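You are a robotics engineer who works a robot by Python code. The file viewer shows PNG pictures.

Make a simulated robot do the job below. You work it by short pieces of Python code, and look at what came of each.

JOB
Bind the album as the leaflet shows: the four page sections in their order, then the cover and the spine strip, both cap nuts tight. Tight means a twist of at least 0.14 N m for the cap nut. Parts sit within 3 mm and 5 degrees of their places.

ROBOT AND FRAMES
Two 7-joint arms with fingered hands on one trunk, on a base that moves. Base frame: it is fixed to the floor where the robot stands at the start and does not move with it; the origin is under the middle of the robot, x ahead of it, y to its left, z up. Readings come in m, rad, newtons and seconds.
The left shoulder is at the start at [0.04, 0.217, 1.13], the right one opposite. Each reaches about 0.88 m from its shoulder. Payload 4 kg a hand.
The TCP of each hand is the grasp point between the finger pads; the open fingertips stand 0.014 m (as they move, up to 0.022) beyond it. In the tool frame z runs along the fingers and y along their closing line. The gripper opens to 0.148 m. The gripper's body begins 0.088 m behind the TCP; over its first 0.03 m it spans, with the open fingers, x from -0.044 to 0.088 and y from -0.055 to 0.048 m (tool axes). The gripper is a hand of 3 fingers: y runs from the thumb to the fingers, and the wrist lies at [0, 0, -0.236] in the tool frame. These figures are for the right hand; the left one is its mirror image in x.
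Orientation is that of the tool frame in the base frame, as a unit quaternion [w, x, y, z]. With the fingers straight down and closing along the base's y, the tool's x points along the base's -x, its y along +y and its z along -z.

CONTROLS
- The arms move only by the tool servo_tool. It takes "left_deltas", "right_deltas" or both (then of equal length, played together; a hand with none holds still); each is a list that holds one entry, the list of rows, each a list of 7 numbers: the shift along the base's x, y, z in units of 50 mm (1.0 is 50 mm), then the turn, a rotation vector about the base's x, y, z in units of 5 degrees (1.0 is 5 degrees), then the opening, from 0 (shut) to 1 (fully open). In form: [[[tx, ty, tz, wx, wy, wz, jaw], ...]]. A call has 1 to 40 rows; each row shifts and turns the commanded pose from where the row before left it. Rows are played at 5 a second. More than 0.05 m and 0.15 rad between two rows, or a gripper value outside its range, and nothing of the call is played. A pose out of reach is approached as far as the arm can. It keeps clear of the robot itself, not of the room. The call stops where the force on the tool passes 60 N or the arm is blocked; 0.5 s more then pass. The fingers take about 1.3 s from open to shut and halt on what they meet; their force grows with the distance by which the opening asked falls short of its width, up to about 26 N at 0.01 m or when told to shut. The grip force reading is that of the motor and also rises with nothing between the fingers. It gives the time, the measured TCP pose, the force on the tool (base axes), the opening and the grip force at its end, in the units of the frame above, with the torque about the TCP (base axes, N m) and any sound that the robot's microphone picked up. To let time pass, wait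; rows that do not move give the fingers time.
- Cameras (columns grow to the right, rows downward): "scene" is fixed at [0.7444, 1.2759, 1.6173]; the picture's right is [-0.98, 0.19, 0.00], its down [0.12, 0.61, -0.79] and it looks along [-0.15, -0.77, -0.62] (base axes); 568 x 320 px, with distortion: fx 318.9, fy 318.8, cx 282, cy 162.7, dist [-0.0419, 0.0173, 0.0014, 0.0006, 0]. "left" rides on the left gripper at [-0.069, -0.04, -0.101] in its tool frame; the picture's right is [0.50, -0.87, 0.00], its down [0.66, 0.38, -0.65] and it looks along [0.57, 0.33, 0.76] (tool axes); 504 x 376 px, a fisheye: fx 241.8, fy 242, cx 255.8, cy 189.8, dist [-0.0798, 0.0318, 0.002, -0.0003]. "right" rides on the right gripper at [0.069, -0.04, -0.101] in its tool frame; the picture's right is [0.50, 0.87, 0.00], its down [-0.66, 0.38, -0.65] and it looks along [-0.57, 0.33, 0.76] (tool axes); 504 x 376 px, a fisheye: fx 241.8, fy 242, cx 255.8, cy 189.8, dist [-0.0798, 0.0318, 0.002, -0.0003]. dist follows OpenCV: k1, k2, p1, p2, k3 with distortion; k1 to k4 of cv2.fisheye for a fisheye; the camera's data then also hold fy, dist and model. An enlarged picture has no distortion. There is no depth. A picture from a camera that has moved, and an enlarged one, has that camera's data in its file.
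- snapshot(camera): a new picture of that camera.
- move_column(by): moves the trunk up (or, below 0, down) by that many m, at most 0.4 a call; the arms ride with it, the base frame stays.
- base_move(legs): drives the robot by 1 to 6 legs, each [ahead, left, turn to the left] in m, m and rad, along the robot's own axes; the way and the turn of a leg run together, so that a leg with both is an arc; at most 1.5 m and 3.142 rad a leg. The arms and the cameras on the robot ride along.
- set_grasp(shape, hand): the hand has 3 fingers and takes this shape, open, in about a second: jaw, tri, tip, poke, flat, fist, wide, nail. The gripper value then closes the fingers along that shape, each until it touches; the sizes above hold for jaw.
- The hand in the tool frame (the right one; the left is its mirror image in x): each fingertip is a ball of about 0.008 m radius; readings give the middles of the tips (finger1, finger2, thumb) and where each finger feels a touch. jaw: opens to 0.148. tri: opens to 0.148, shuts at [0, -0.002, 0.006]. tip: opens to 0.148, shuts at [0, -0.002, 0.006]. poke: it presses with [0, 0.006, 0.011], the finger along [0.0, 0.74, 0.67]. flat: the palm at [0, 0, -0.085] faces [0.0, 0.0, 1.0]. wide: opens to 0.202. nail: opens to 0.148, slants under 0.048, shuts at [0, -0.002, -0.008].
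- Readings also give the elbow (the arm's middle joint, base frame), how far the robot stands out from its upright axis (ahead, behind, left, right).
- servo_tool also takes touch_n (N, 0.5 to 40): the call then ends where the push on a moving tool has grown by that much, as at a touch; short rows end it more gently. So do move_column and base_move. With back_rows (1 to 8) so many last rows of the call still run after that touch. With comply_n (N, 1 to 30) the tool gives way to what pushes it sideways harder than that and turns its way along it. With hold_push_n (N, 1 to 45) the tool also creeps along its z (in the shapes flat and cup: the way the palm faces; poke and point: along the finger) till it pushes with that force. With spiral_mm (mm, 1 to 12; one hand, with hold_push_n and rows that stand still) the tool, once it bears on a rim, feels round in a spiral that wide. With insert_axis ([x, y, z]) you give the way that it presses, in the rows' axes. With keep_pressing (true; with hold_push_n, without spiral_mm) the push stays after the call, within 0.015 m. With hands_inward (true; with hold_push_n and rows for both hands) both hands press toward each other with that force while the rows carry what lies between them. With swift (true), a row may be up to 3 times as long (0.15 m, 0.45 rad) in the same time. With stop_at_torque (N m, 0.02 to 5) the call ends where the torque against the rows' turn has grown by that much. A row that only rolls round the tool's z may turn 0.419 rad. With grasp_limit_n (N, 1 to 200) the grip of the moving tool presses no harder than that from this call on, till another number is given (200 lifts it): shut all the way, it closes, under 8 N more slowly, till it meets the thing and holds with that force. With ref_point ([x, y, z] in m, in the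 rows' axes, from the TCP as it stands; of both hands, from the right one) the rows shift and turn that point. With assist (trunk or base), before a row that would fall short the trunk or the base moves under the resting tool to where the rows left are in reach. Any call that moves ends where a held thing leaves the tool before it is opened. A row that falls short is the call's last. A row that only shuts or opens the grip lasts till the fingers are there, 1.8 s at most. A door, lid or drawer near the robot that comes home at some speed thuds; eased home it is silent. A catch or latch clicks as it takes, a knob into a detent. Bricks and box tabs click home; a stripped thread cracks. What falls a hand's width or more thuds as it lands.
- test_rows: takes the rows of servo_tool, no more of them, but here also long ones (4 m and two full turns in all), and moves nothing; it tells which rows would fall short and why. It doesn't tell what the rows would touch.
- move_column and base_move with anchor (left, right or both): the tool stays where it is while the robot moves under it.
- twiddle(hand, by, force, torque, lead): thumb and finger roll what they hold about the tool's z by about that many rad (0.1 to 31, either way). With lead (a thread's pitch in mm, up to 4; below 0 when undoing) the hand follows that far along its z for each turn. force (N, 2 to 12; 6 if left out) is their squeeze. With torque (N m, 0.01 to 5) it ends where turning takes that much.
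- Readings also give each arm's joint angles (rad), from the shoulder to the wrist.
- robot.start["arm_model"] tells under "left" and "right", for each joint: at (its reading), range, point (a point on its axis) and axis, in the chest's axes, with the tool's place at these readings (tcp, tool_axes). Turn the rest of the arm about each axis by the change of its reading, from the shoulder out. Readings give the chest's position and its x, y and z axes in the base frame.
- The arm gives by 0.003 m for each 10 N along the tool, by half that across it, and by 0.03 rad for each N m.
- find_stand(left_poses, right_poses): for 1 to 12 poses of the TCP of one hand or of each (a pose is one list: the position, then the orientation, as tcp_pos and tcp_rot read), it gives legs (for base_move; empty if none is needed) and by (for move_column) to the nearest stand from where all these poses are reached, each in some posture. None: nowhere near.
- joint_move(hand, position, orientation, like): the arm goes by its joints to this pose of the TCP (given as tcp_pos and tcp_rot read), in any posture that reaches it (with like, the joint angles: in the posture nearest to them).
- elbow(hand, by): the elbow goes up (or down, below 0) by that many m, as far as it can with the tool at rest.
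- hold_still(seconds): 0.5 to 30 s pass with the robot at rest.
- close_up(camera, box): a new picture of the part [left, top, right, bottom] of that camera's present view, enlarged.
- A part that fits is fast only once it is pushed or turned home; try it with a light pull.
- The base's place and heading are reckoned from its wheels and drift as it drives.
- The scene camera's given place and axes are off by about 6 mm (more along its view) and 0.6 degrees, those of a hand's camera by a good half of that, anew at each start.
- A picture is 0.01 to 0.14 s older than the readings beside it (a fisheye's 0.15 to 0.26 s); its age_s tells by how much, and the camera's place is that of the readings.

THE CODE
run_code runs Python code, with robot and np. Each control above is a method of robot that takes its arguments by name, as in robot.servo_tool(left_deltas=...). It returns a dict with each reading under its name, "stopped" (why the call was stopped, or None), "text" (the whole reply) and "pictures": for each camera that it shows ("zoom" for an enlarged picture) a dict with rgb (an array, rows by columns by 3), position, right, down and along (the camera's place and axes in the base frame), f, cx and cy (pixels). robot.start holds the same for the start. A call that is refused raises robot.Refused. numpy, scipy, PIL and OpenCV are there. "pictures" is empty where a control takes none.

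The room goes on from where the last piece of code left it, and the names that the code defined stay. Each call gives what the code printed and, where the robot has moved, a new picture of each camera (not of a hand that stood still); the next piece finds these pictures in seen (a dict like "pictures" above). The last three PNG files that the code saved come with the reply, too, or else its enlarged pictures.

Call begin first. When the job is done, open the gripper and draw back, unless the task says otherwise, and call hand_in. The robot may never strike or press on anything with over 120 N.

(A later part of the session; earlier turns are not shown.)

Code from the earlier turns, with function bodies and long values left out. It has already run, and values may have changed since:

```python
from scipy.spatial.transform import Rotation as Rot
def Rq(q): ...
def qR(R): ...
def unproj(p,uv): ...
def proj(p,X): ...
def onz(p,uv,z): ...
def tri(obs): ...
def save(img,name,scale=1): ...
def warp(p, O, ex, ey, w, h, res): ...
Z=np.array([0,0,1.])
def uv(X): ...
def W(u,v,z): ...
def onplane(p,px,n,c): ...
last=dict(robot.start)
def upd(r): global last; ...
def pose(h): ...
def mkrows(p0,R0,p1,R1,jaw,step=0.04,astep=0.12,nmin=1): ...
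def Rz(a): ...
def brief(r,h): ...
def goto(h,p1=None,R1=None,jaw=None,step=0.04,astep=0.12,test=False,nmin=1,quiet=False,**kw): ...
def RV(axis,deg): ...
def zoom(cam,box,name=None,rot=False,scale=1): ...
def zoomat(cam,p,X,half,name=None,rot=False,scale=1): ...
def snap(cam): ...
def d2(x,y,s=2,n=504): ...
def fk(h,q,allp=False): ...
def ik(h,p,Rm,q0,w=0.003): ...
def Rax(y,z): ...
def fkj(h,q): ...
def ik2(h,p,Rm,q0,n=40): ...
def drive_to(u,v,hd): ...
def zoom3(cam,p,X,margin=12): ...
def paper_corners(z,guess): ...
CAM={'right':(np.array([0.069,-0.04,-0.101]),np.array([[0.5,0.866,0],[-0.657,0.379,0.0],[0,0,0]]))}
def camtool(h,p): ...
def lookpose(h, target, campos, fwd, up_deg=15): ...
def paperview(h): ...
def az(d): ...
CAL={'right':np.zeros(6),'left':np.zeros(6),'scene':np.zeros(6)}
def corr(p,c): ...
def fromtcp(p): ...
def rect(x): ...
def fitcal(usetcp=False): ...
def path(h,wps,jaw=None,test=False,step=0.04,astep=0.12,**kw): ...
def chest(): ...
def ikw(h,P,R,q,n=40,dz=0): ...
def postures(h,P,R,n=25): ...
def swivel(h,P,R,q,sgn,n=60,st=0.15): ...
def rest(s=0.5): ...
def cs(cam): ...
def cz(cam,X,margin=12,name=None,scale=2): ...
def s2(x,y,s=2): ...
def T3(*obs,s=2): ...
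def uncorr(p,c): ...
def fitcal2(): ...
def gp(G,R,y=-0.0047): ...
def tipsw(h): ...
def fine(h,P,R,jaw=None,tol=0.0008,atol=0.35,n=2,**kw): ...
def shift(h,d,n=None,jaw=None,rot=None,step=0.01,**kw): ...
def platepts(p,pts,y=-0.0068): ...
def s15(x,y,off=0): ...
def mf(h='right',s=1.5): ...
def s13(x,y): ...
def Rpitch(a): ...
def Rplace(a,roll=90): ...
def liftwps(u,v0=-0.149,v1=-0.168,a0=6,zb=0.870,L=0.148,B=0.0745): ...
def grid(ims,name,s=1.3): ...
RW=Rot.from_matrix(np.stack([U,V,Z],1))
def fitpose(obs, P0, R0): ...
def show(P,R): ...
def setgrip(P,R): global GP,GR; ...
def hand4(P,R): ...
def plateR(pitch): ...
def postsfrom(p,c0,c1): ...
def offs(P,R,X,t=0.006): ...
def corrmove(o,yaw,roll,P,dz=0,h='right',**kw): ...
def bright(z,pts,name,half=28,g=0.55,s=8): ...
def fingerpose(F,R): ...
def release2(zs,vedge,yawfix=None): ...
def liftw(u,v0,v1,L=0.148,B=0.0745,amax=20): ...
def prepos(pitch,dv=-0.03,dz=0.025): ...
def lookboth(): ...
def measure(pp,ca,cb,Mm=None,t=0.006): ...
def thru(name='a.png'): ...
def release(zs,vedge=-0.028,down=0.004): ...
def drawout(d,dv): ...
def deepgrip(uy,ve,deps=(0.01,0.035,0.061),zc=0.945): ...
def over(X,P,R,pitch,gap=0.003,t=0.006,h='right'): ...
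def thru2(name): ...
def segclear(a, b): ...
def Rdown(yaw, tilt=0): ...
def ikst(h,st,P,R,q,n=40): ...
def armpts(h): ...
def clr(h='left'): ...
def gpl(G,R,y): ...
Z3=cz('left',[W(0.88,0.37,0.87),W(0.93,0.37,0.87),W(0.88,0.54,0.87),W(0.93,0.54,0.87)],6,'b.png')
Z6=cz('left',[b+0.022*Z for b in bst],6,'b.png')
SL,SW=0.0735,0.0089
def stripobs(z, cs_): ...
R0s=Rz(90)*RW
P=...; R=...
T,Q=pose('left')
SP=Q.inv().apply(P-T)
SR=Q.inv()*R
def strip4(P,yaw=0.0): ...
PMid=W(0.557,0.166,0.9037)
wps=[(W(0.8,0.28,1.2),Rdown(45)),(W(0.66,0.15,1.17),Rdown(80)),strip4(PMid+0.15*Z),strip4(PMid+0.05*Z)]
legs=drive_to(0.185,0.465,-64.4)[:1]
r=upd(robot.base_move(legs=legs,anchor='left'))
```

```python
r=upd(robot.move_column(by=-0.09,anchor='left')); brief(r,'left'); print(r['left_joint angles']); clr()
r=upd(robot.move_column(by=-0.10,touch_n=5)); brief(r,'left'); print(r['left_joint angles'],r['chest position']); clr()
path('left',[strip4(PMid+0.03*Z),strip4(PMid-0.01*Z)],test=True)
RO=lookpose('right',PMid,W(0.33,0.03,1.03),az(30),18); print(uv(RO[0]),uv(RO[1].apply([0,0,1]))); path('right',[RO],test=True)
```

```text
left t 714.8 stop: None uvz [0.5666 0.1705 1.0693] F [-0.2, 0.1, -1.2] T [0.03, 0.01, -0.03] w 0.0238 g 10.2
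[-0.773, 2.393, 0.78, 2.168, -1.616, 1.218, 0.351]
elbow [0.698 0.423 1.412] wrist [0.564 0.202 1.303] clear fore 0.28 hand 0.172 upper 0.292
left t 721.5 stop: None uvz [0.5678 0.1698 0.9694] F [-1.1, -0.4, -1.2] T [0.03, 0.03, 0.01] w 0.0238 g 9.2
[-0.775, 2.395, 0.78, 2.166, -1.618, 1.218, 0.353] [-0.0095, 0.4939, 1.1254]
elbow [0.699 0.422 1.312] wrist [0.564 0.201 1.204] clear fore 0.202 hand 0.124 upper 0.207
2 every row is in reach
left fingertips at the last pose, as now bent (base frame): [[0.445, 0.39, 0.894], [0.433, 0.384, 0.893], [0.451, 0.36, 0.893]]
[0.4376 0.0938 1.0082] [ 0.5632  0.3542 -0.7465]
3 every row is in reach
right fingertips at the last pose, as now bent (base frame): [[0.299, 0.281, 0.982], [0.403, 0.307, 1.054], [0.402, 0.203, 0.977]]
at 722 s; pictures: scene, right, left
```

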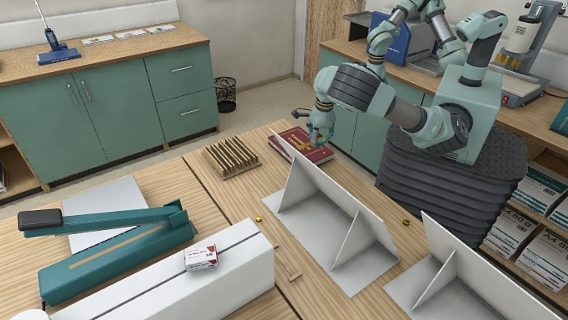

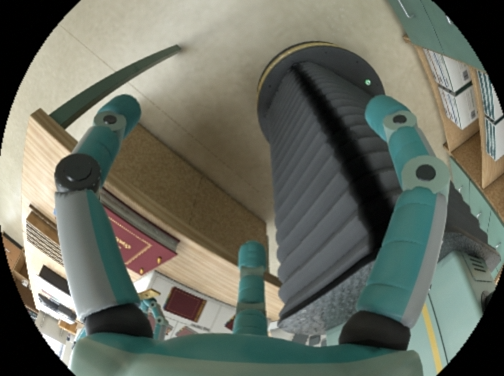

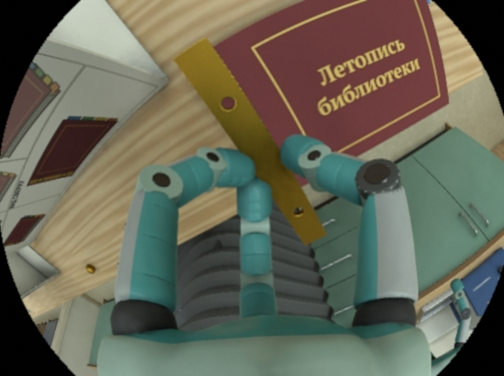

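```python
import inspect
print(pose('left')); print(pose('right')); print(uv(RO[0]))
```

```text
(array([0.4543, 0.3805, 0.9694]), Rotation.from_matrix(array([[-0.9271, -0.3697,  0.0611],
                            [-0.3745,  0.9199, -0.1162],
                            [-0.0133, -0.1306, -0.9913]])))
(array([0.1616, 0.1531, 1.0055]), Rotation.from_matrix(array([[-0.7522, -0.6589, -0.0007],
                            [-0.6589,  0.7522,  0.0019],
                            [-0.0007,  0.0019, -1.    ]])))
[0.4376 0.0938 1.0082]
at 722 s; pictures: none, as the robot has not moved
```

```python
P,R=RO
for t in [[0.071,0.041,0.006],[-0.071,0.041,0.006],[0,-0.082,0.006],[0,0,-0.088],[0,0,-0.236],[0.069,-0.04,-0.101]]:
    print(t,uv(P+R.apply(t)).round(3))
print('z axis',uv(R.apply([0,0,1])),'y',uv(R.apply([0,1,0])))
Pl,Rl=pose('left')
for t in [[0,0,0],[0,0,-0.088],[0,0,-0.236],[-0.069,-0.04,-0.101]]:
    print('L',t,uv(Pl+Rl.apply(t)).round(3))
print(armpts('left').round(3)); print(armpts('right').round(3))
goto('right',P,R,test=True)
print(CAM, CAL)
```

```text
[0.071, 0.041, 0.006] [0.379 0.143 0.979]
[-0.071, 0.041, 0.006] [0.495 0.125 1.058]
[0, -0.082, 0.006] [0.449 0.02  0.974]
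[0, 0, -0.088] [0.388 0.063 1.074]
[0, 0, -0.236] [0.305 0.01  1.184]
[0.069, -0.04, -0.101] [0.328 0.03  1.031]
z axis [ 0.5632  0.3542 -0.7465] y [-0.1012  0.9262  0.3631]
L [0, 0, 0] [0.568 0.17  0.969]
L [0, 0, -0.088] [0.567 0.181 1.057]
L [0, 0, -0.236] [0.565 0.201 1.203]
L [-0.069, -0.04, -0.101] [0.635 0.142 1.076]
[[0.332 0.487 1.126]
 [0.397 0.516 1.126]
 [0.488 0.496 1.183]
 [0.699 0.422 1.312]
 [0.669 0.337 1.284]
 [0.564 0.201 1.204]
 [0.566 0.194 1.149]]
[[ 0.068  0.362  1.126]
 [ 0.005  0.331  1.126]
 [-0.018  0.251  1.197]
 [-0.045  0.055  1.361]
 [ 0.045  0.046  1.332]
 [ 0.208  0.077  1.242]
 [ 0.209  0.077  1.186]]
every row is in reach
right fingertips at the last pose, as now bent (base frame): [[0.299, 0.281, 0.982], [0.403, 0.308, 1.054], [0.402, 0.203, 0.977]]
{'right': (array([ 0.0679, -0.0403, -0.0995]), array([[ 0.5026,  0.8645, -0.0002],
       [-0.6545,  0.3804, -0.6534],
       [-0.5648,  0.3285,  0.757 ]])), 'left': (array([-0.0678, -0.0416, -0.1001]), array([[ 0.5021, -0.8648,  0.0029],
       [ 0.6559,  0.3785, -0.6532],
       [ 0.5638,  0.3298,  0.7572]]))} {'right': array([ 0.0014, -0.001 ,  0.0034, -0.007 ,  0.0006, -0.007 ]), 'left': array([-0.0019,  0.0029, -0.0005,  0.0005, -0.0007, -0.005 ]), 'scene': array([0., 0., 0., 0., 0., 0.])}
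at 722 s; pictures: scene
```

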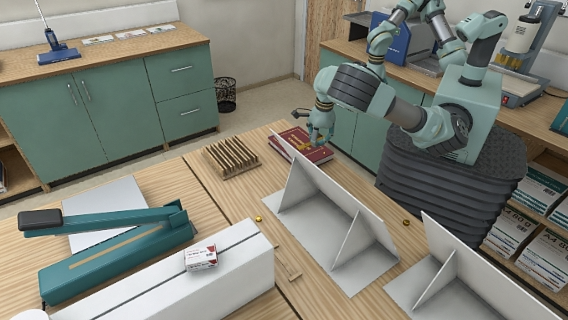

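```python
RO=lookpose('right',PMid,W(0.31,0.025,1.035),az(30),18)
goto('right',*RO)
rest()
pl,Rl=pose('left'); Sc=pl+Rl.apply(SP); SRw=Rl*SR
print('strip centre',uv(Sc))
ends=[Sc+SRw.apply([x,0,0]) for x in (-0.08,0.08)]
posts=[PMid+W(-0.04,0,0),PMid+W(0.04,0,0)]
zr=cz('right',ends+posts,14,'zr.png'); zl=cz('left',ends+posts,14,'zl.png')
for z in (zr,zl):
    print((proj(z,posts+[Sc+SRw.apply([x,0,0]) for x in (-0.04,0.04)])*2+0.5).round(0).tolist())
```

```text
right t 723.5 stop: None uvz [0.42   0.0885 1.0169] F [-0.7, -0.3, 0.5] T [0.0, -0.01, 0.0] w 0.1319 g 0.0
strip centre [0.5665 0.1627 0.9666]
[[664.0, 182.0], [362.0, 412.0], [299.0, 832.0], [599.0, 715.0]]
[[619.0, 696.0], [440.0, 417.0], [437.0, 455.0], [676.0, 833.0]]
at 724 s; pictures: scene, right, zr.png, zl.png
```

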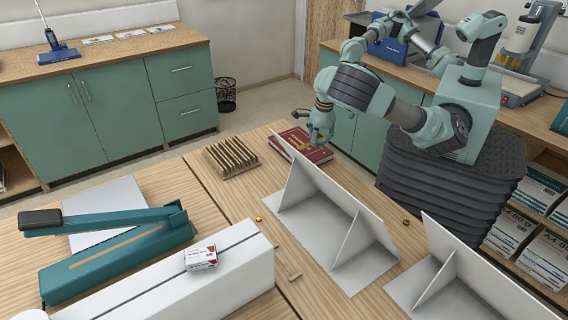

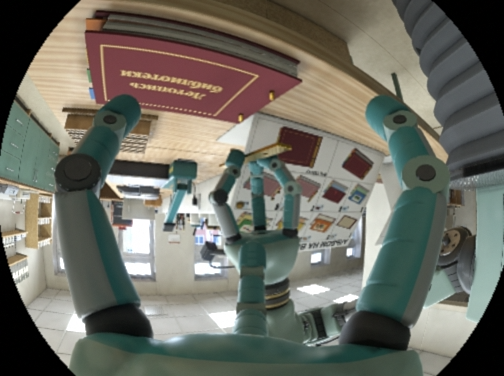

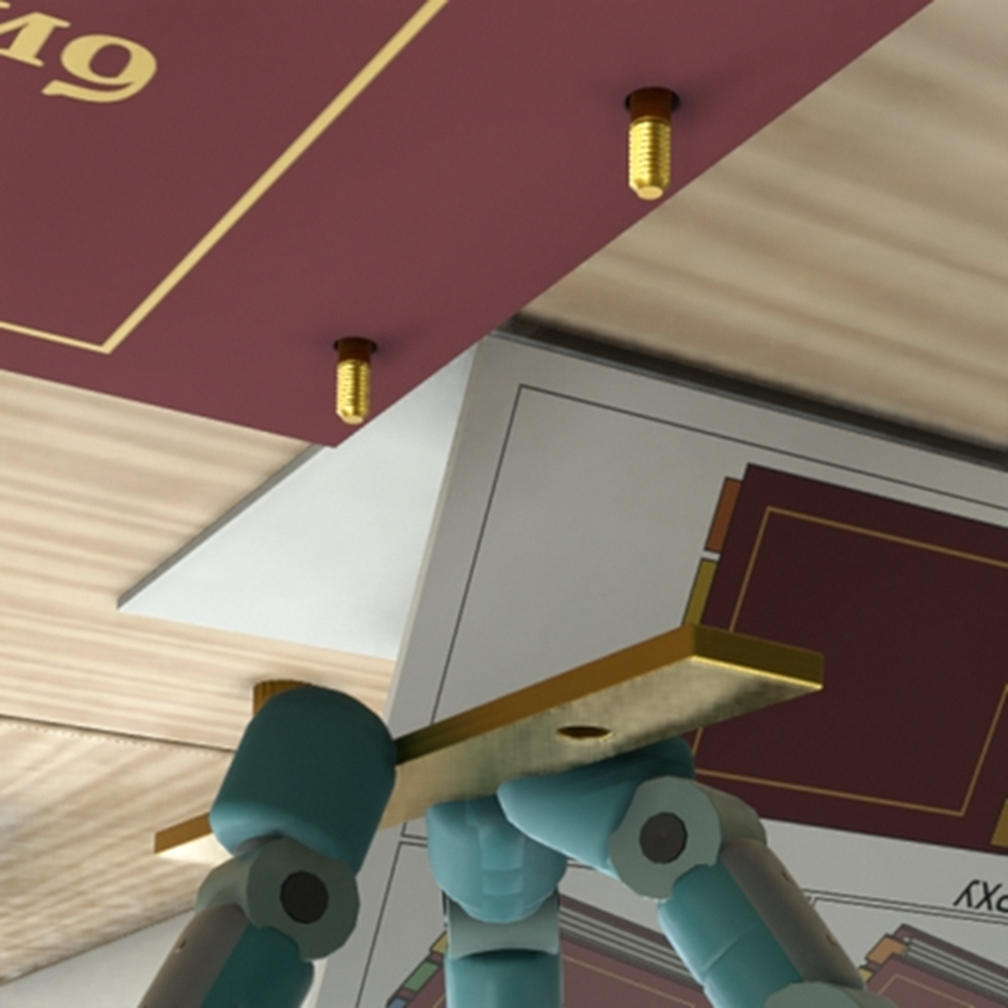

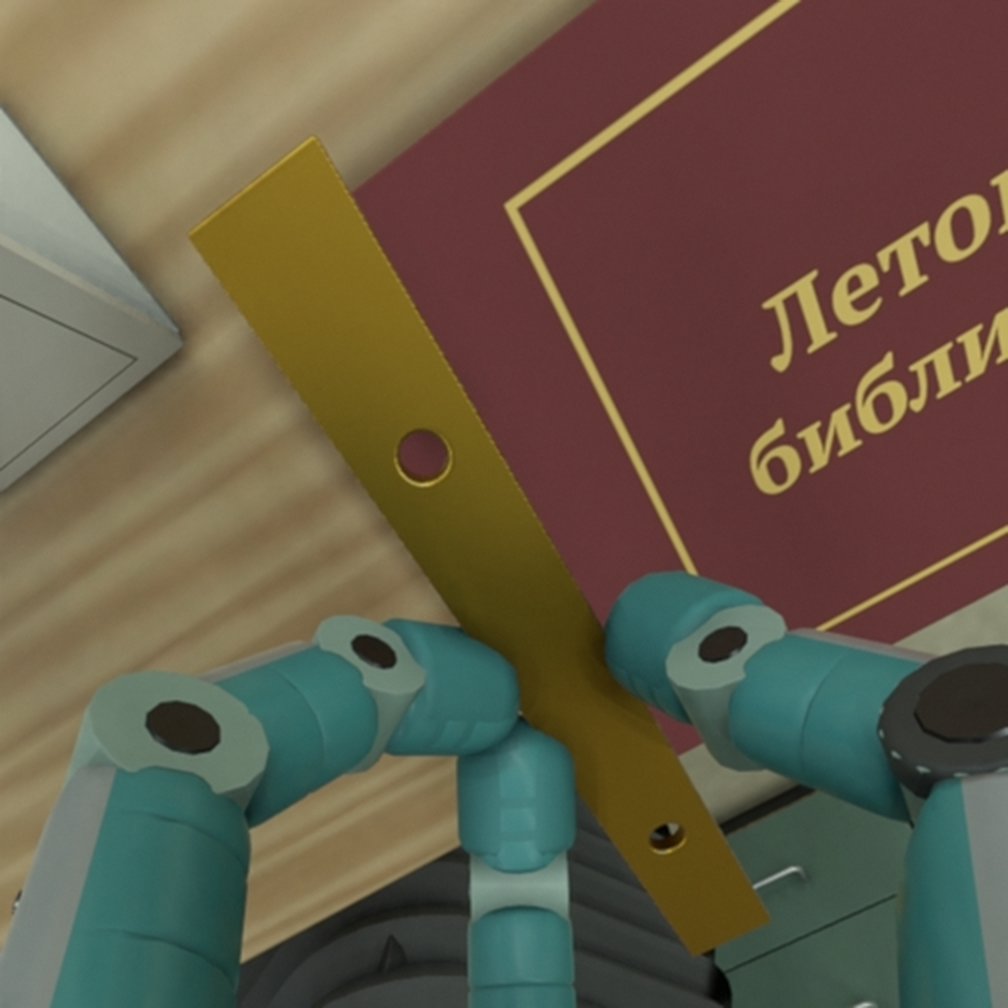

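```python
X=postsfrom(zr,(650,191),(352,418))
ol=stripobs(zl,[(424,457),(666,836),(315,137),(189,236),(697,957),(772,919)])
orr=stripobs(zr,[None,(584,733),(155,853),None,(823,685),(693,656)])
for nm,o in (('left',ol),('both',ol+orr)):
    P_,R_,res=fitpose(o,Sc,SRw)
    print(nm,uv(P_),np.degrees(uv((R_*(Rz(180)*RW).inv()).as_rotvec())).round(2),res.round(2))
print(T3((zl,(666,836)),(zr,(584,733))),T3((zl,(315,137)),(zr,(155,853))),T3((zl,(697,957)),(zr,(823,685))),T3((zl,(772,919)),(zr,(693,656))))
```

```text
posts [[0.5196, 0.1657, 0.9037], [0.5996, 0.1657, 0.9037]]
left [0.5669 0.1643 0.9659] [ 3.08  1.57 -1.19] [-0.12 -0.19  0.31  0.06  0.17  0.01 -0.13  0.13 -0.31  0.01  0.06 -0.05]
both [0.5674 0.1633 0.967 ] [ 1.3   1.63 -0.5 ] [ 0.13 -0.72  1.58 -0.1  -0.37 -1.23 -0.6  -0.52  1.09 -0.17  1.71 -0.07  1.43 -0.47  1.27 -0.1   1.42 -0.01  0.85 -0.17]
(array([0.5295, 0.1643, 0.9685]), [0.0009, 0.0009]) (array([0.6405, 0.1531, 0.9651]), [0.001, 0.001]) (array([0.4956, 0.1734, 0.9694]), [0.0008, 0.0008]) (array([0.4957, 0.1563, 0.9688]), [0.0007, 0.0007])
at 724 s; pictures: none, as the robot has not moved
```

```python
P_,R_,res=fitpose(ol,Sc,SRw)
pl,Rl=pose('left')
R_=Rot.from_rotvec(np.radians(W(2.5,1.6,-1.0)))*Rz(180)*RW
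SP=Rl.inv().apply(P_-pl); SR=Rl.inv()*R_
PMid=X.mean(0)
Pt,Qt=strip4(PMid+[0,0,0.011])
print(uv(Pt))
goto('left',Pt,Qt,step=0.012)
fine('left',Pt,Qt)
def lookboth(m=10):
    global zr,zl,Sc,SRw
    pl,Rl=pose('left'); Sc=pl+Rl.apply(SP); SRw=Rl*SR
    ends=[Sc+SRw.apply([x,0,0]) for x in (-0.078,0.078)]
    posts=[PMid+W(-0.04,0,0),PMid+W(0.04,0,0)]
    zr=cz('right',ends+posts,m,'zr.png'); zl=cz('left',ends+posts,m,'zl.png')
    for z in (zr,zl):
        print((proj(z,posts+[Sc+SRw.apply([x,0,0]) for x in (0.04,-0.04)])*2+0.5).round(0).tolist())
lookboth()
```

```text
[0.5596 0.1715 0.9184]
left t 725.5 stop: None uvz [0.5591 0.1732 0.9164] F [1.4, -0.7, -0.7] T [0.01, -0.02, 0.0] w 0.0238 g 10.4
left at [0.5596 0.1714 0.9187] err mm [ 0.1 -0.1  0.3] deg [-0.08  0.12  0.16] F [0.1, -0.5, -0.8]
[[630.0, 326.0], [272.0, 599.0], [627.0, 436.0], [271.0, 686.0]]
[[678.0, 793.0], [420.0, 398.0], [696.0, 832.0], [421.0, 419.0]]
at 728 s; pictures: scene, left, zr.png, zl.png
```

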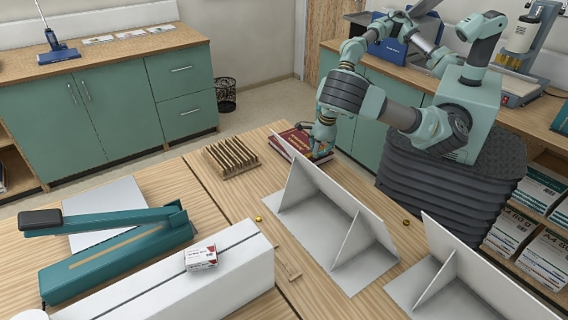

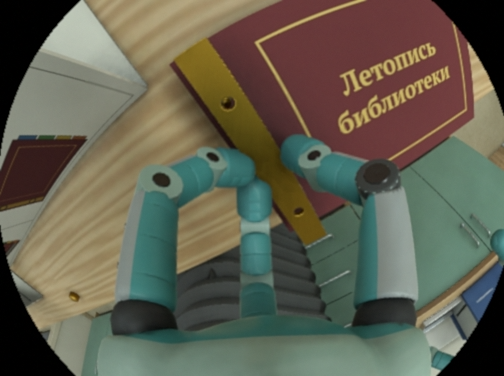

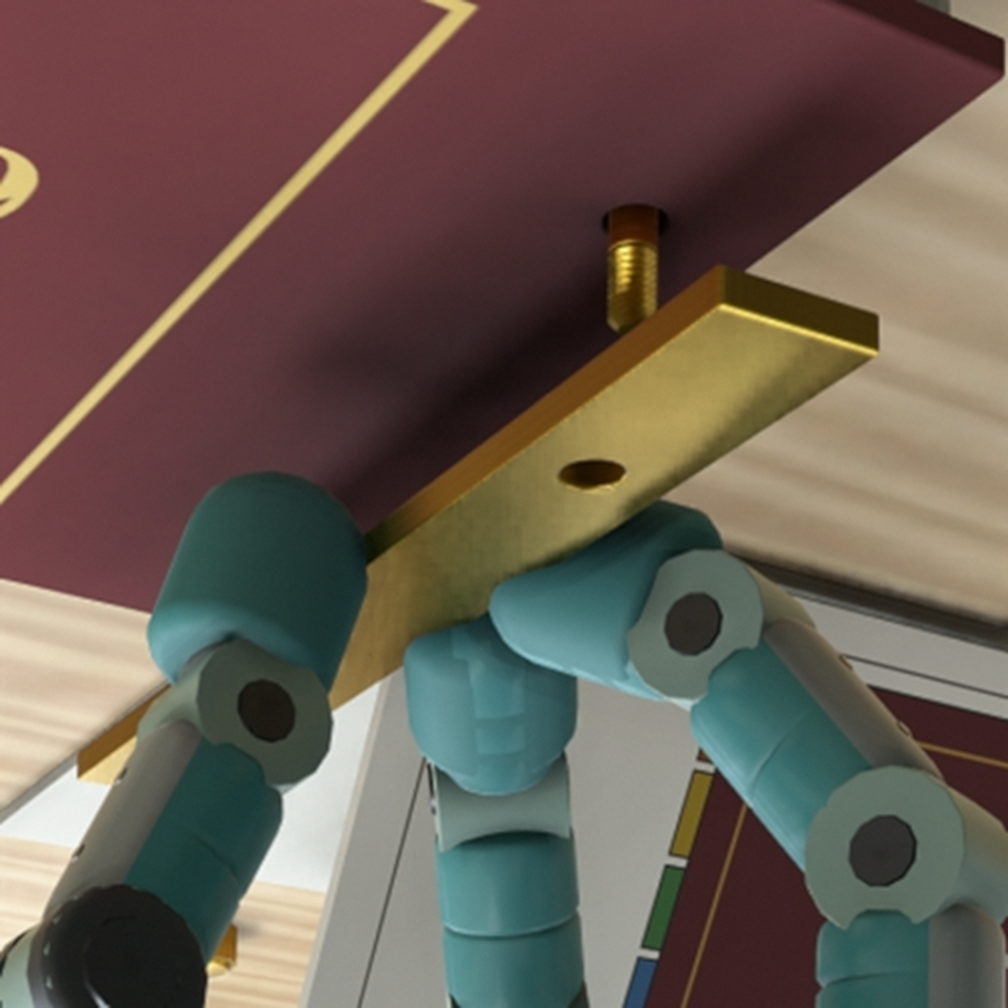

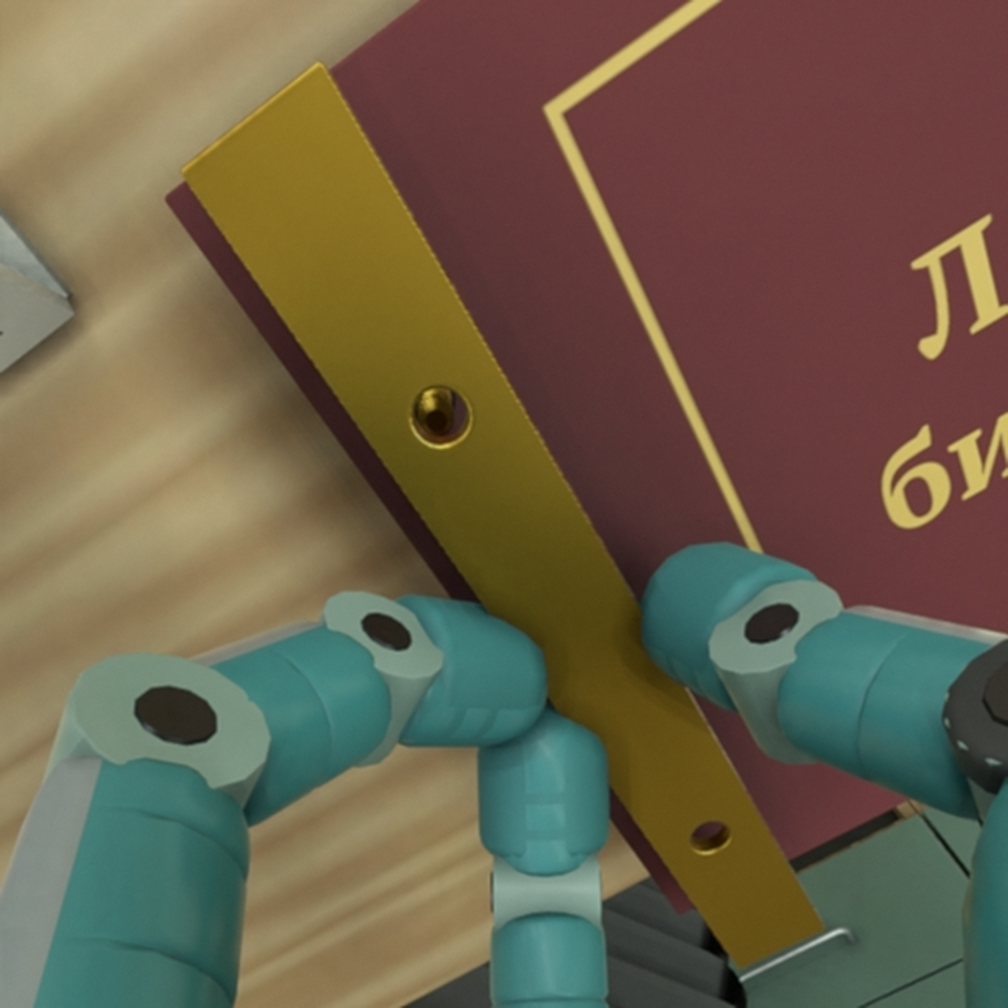

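```python
ol=stripobs(zl,[(441,416),(711,837),(320,62),(182,171),(739,967),(823,932)])
P_,R_,res=fitpose(ol,Sc,SRw)
print('left',uv(P_),np.degrees(uv((R_*(Rz(180)*RW).inv()).as_rotvec())).round(2),res.round(2))
print('holes',[uv(P_+R_.apply([x,0,0])) for x in (0.04,-0.04)])
for zz in (0.901,0.9037): print('far post by left',uv(onz(zl,[s2(436,419)],zz)[0]))
orr=stripobs(zr,[None,(592,474),(78,779),None,(878,350),(722,305)])
P2,R2,res=fitpose(ol+orr,Sc,SRw); print('both',uv(P2),np.degrees(uv((R2*(Rz(180)*RW).inv()).as_rotvec())).round(2),res.round(2))
print(T3((zl,(711,837)),(zr,(592,474))),T3((zl,(320,62)),(zr,(78,779))),T3((zl,(739,967)),(zr,(878,350))),T3((zl,(823,932)),(zr,(722,305))))
print(last['left_width'] if 'left_width' in last else last.keys(), tipsw('left'))
r=rest(); print(r['text'])
```

```text
left [0.5592 0.1635 0.9173] [-4.66 -0.01 -0.34] [-0.13  0.   -0.23  0.04  0.19 -0.09 -0.07  0.11 -0.21  0.01  0.41 -0.1 ]
holes [array([0.5192, 0.1638, 0.9173]), array([0.5992, 0.1633, 0.9174])]
far post by left [0.5958 0.1658 0.901 ]
far post by left [0.5964 0.1655 0.9037]
both [0.5598 0.1627 0.9189] [-3.48  0.43  0.28] [-0.11 -0.53  0.99  0.27 -0.55 -1.37 -0.93 -0.59  1.31  0.64  2.02  0.16  1.06 -0.65  0.33 -0.42  1.54 -0.64  0.75 -0.24]
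(array([0.5213, 0.1629, 0.9193]), [0.0004, 0.0004]) (array([0.6327, 0.154 , 0.9196]), [0.0004, 0.0004]) (array([0.4884, 0.1719, 0.9186]), [0.0004, 0.0004]) (array([0.4882, 0.1549, 0.9194]), [0.0007, 0.0007])
0.0238 [[0.4504 0.3882 0.9166]
 [0.436  0.3825 0.9153]
 [0.4555 0.3591 0.9168]]
time_s: 728.3
left_tcp_pos: [0.4462, 0.3788, 0.9187]
left_tcp_rot: [0.035, -0.2, 0.976, -0.082]
left_force: [-0.1, -1.5, -1.6]
left_mean force: [0.4, 0.0, -0.63]
left_wrist_torque: [-0.01, -0.01, 0.01]
left_width: 0.0238
left_finger_force: 9.9
left_shape: jaw
left_fingertips: [[-0.0075, 0.0073, 0.0011], [0.008, 0.0079, 0.0018], [-0.0007, -0.0211, 0.0057]]
left_touch: [[-0.0067, 0.0027, 0.002], [0.0064, 0.0036, 0.0016], [0.0009, -0.0146, 0.005]]
left_joint angles: [-0.871, 2.416, 0.733, 2.26, -1.831, 1.091, 0.62]
left_elbow: [0.4871, 0.6454, 1.2933]
right_tcp_pos: [0.3505, 0.2473, 1.0167]
right_tcp_rot: [0.273, -0.189, 0.913, 0.238]
right_force: [-0.2, 0.2, 0.5]
right_mean force: [0.29, -0.17, -0.4]
right_wrist_torque: [-0.02, 0.0, 0.02]
right_width: 0.1319
right_finger_force: 0.0
right_shape: jaw
right_fingertips: [[0.0648, 0.036, 0.0064], [-0.0652, 0.0375, 0.0065], [0.0002, -0.0746, 0.0057]]
right_joint angles: [1.976, 0.492, -1.901, 1.916, -1.122, 0.752, 1.37]
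right_elbow: [0.0079, -0.008, 1.2506]
trunk travel left (down, up): [-0.294, 0.212]
robot x, y, heading: [-0.0108, 0.4956, -0.72]
stands out: [0.519, 0.276, 0.523, 0.432]
chest position: [-0.0091, 0.4938, 1.1263]
chest axes: [[0.7493, -0.6622, -0.0044], [0.6622, 0.7493, -0.0006], [0.0037, -0.0024, 1.0]]
at 728 s; pictures: scene
```

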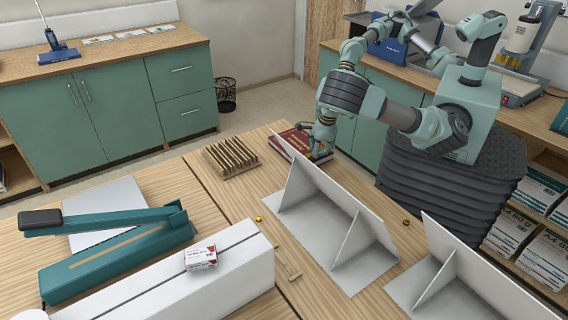

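```python
pl,Rl=pose('left')
P_,R_,res=fitpose(ol,Sc,SRw)
R_=Rot.from_rotvec(np.radians(W(-3.5,0.1,-0.2)))*Rz(180)*RW
SP=Rl.inv().apply(P_-pl); SR=Rl.inv()*R_
PMid=W(0.5564,0.1657,0.9037)
Pt,Qt=strip4(PMid+[0,0,0.007])
print(uv(Pt), uv(Qt.apply([0,0,1])))
fine('left',Pt,Qt)
lookboth()
print(last['left_fingertips'],last['left_touch'])
```

```text
[0.5568 0.1735 0.9125] [ 0.0373 -0.1135 -0.9928]
left at [0.5567 0.1743 0.9118] err mm [-0.   0.8 -0.7] deg [ 0.08 -0.16 -0.05] F [-0.6, -0.4, -0.9]
[[614.0, 374.0], [257.0, 646.0], [621.0, 434.0], [262.0, 696.0]]
[[679.0, 812.0], [428.0, 407.0], [683.0, 837.0], [422.0, 423.0]]
[[-0.0075, 0.0073, 0.0011], [0.008, 0.0079, 0.0018], [-0.0007, -0.0211, 0.0057]] [[-0.0067, 0.0032, 0.0024], [0.0075, 0.0029, 0.0022], [-0.0004, -0.0151, 0.0053]]
at 732 s; pictures: scene, left, zr.png, zl.png
```

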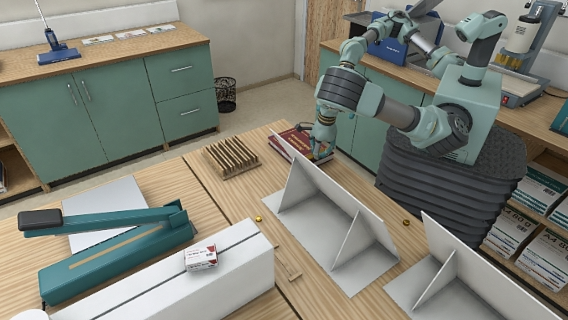

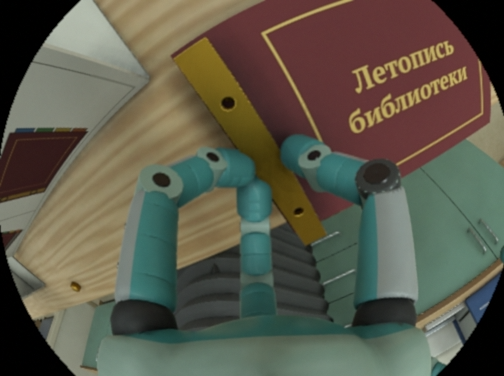

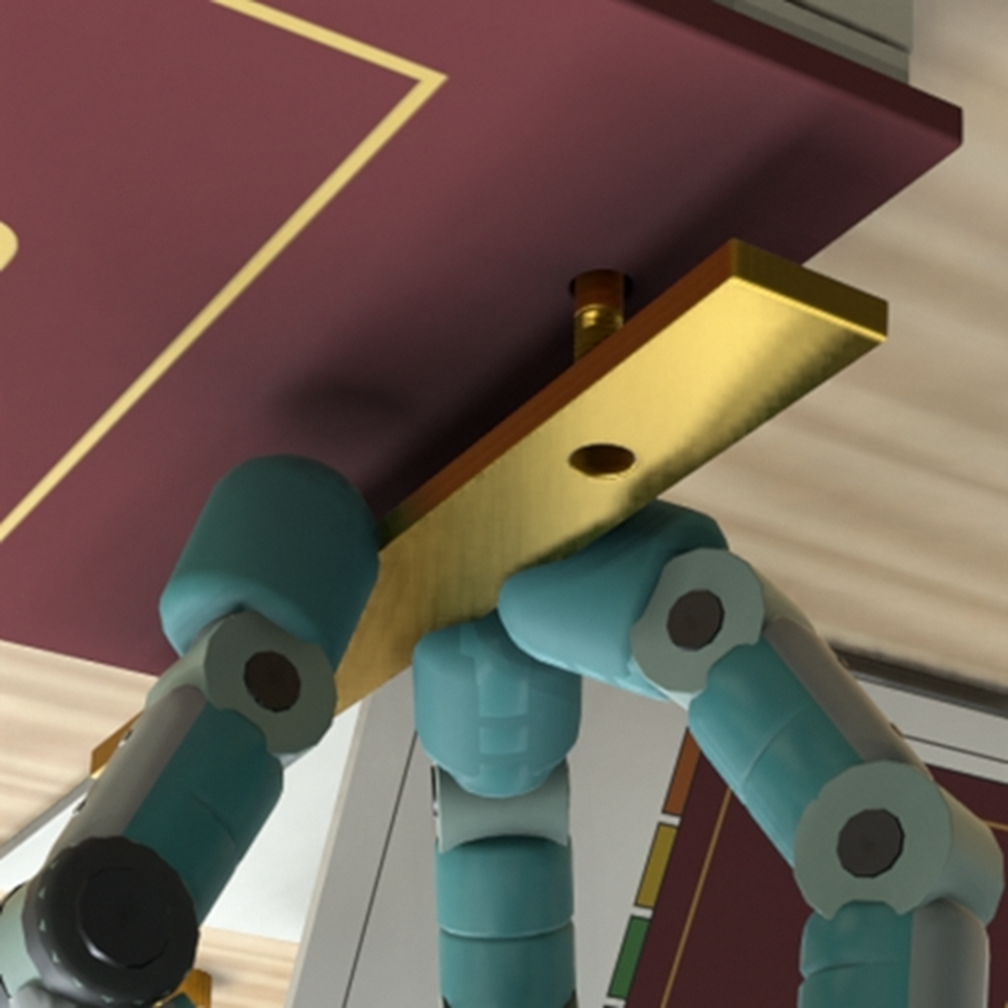

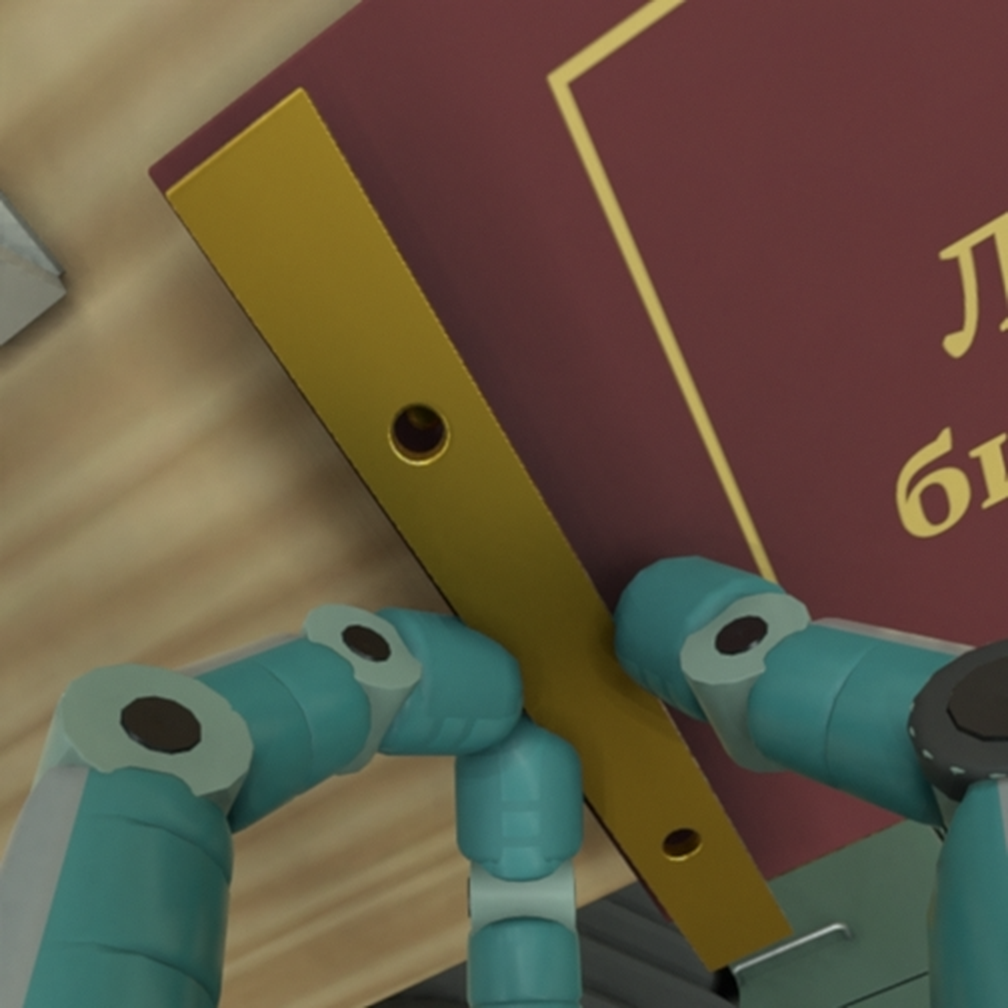

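```python
hs=onz(zl,[s2(419,433),s2(681,843)],0.911)
bright(zl,hs,'b.png',half=24,g=0.45,s=10)
ol=stripobs(zl,[(419,433),(681,843),(302,87),(167,193),(712,972),(792,933)])
P_,R_,res=fitpose(ol,Sc,SRw)
print('left',uv(P_),np.degrees(uv((R_*(Rz(180)*RW).inv()).as_rotvec())).round(2),res.round(2))
print('holes',[uv(P_+R_.apply([x,0,0])) for x in (0.04,-0.04)])
```

```text
left [0.5559 0.1673 0.9107] [ 2.73 -0.03  0.08] [-0.06 -0.18  0.04 -0.    0.24 -0.03 -0.2   0.18 -0.33  0.05  0.28 -0.05]
holes [array([0.5159, 0.1672, 0.9107]), array([0.5959, 0.1673, 0.9107])]
at 732 s; pictures: b.png
```

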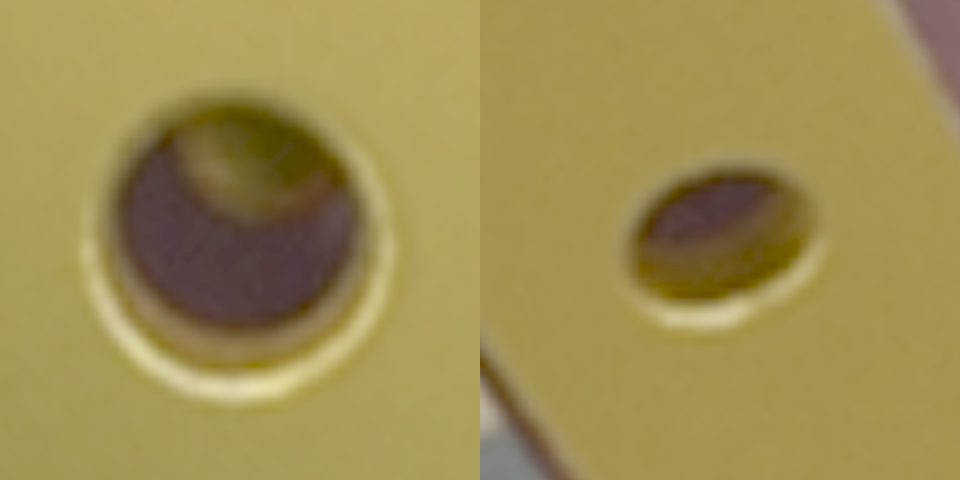

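```python
for zz in (0.901,0.9037): print('far post by left',uv(onz(zl,[s2(425.4,413)],zz)[0]))
r=shift('left',W(0.0,-0.0008,0),n=2)
rest(); p0,_=pose('left'); print(uv(p0),mf('left'))
r=shift('left',[0,0,-0.006],n=6,touch_n=2.0)
print(mf('left'),uv(pose('left')[0]-p0))
lookboth()
```

```text
far post by left [0.5954 0.1668 0.901 ]
far post by left [0.5959 0.1664 0.9037]
left t 732.2 stop: None uvz [0.5567 0.1743 0.9118] F [0.6, 0.4, -0.2] T [-0.01, 0.0, 0.04] w 0.0238 g 10.2
    left_touch: [[-0.0067, 0.003, 0.0026], [0.0071, 0.0037, 0.0019], [-0.0001, -0.0156, 0.0055]]
[0.5567 0.1743 0.9118] [ 0.1444 -0.0186 -0.95  ]
left t 735.8 stop: None uvz [0.5563 0.1728 0.9066] F [0.1, 0.8, -1.4] T [-0.02, -0.05, -0.01] w 0.0241 g 9.9
    left_touch: [[-0.0078, 0.0033, 0.0018], [0.0059, 0.0027, 0.0019], [0.0004, -0.016, 0.0042]]
[-0.2351 -0.0403 -0.87  ] [-0.0005 -0.0019 -0.0052]
[[633.0, 425.0], [275.0, 699.0], [628.0, 430.0], [268.0, 704.0]]
[[669.0, 837.0], [411.0, 425.0], [677.0, 840.0], [421.0, 426.0]]
at 737 s; pictures: scene, left, zr.png, zl.png
```

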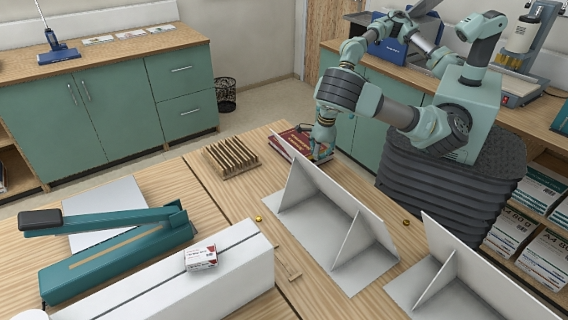

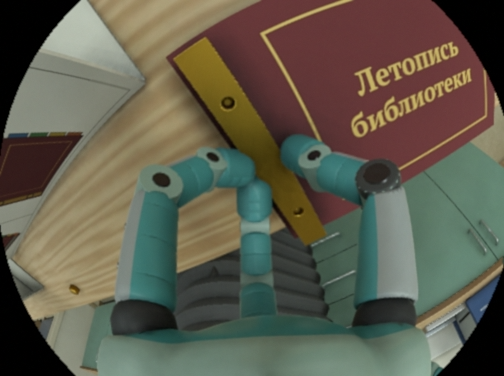

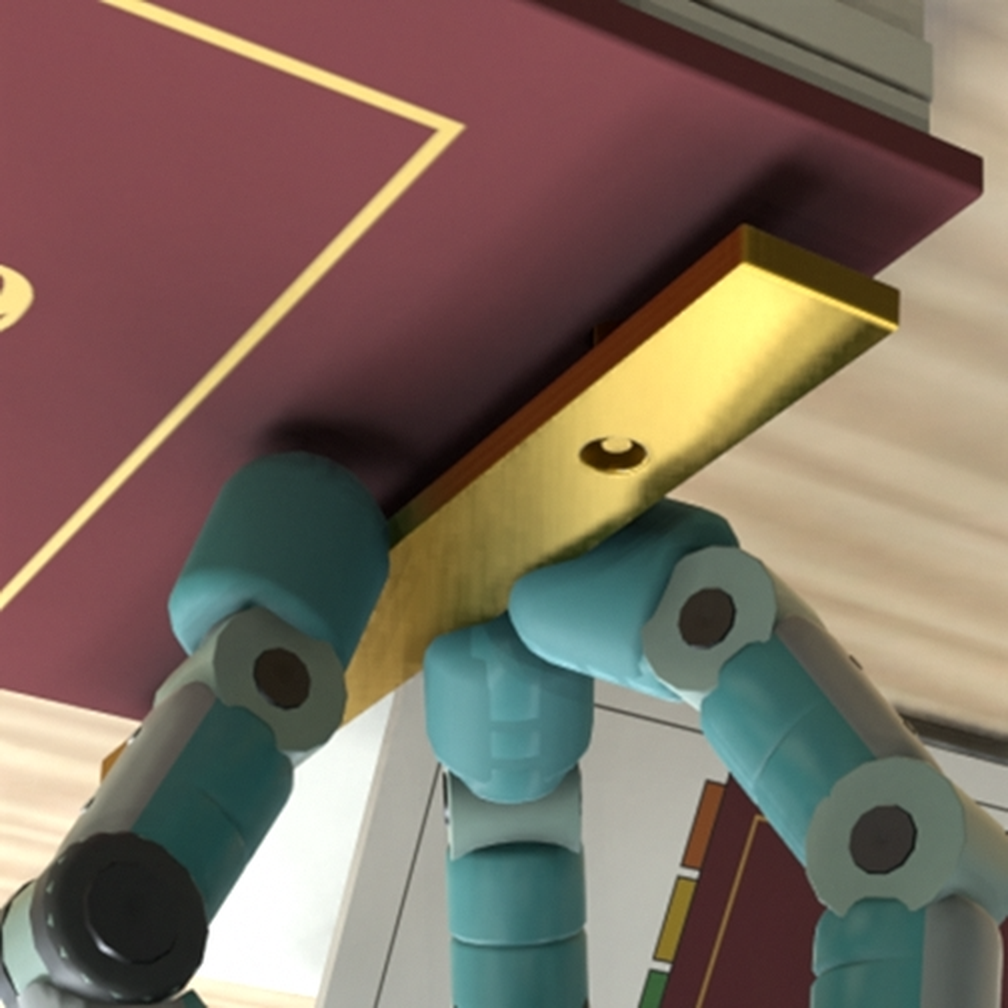

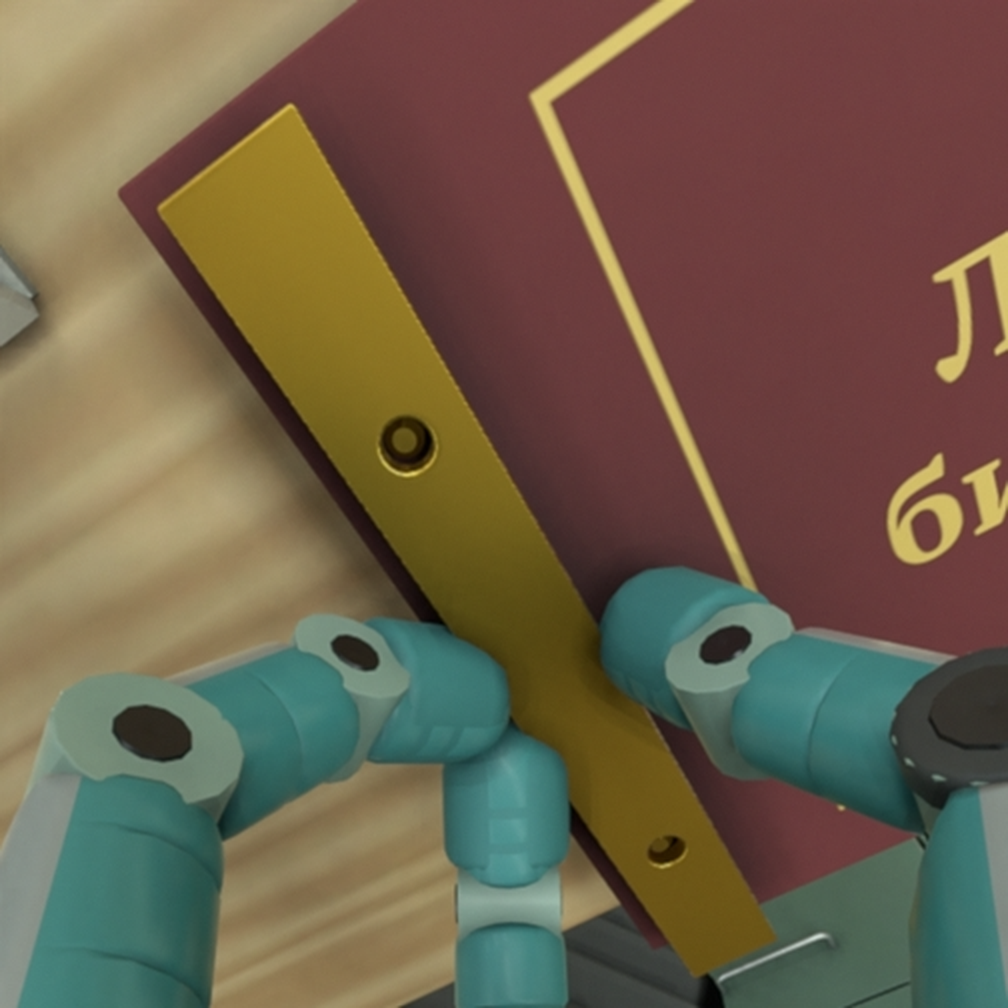

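```python
r=shift('left',[0,0,-0.006],n=8,touch_n=2.5)
print(mf('left'),uv(pose('left')[0]))
lookboth()
```

```text
left t 739.3 stop: stopped in row 8 (left hand): the force on the tool changed by as much as was asked; the commanded pose now lies on the row's line, as far along as the tool got uvz [0.5572 0.1719 0.9038] F [-0.9, -0.1, -0.9] T [-0.03, 0.01, -0.02] w 0.0241 g 10.0
    left_touch: [[-0.0071, 0.0032, 0.002], [0.0066, 0.0031, 0.0023], [-0.0003, -0.0159, 0.0055]]
[ 0.3174 -0.2238 -0.05  ] [0.5567 0.172  0.9042]
[[636.0, 452.0], [283.0, 722.0], [624.0, 435.0], [273.0, 710.0]]
[[676.0, 849.0], [413.0, 436.0], [682.0, 840.0], [424.0, 427.0]]
at 741 s; pictures: scene, zr.png, zl.png
```

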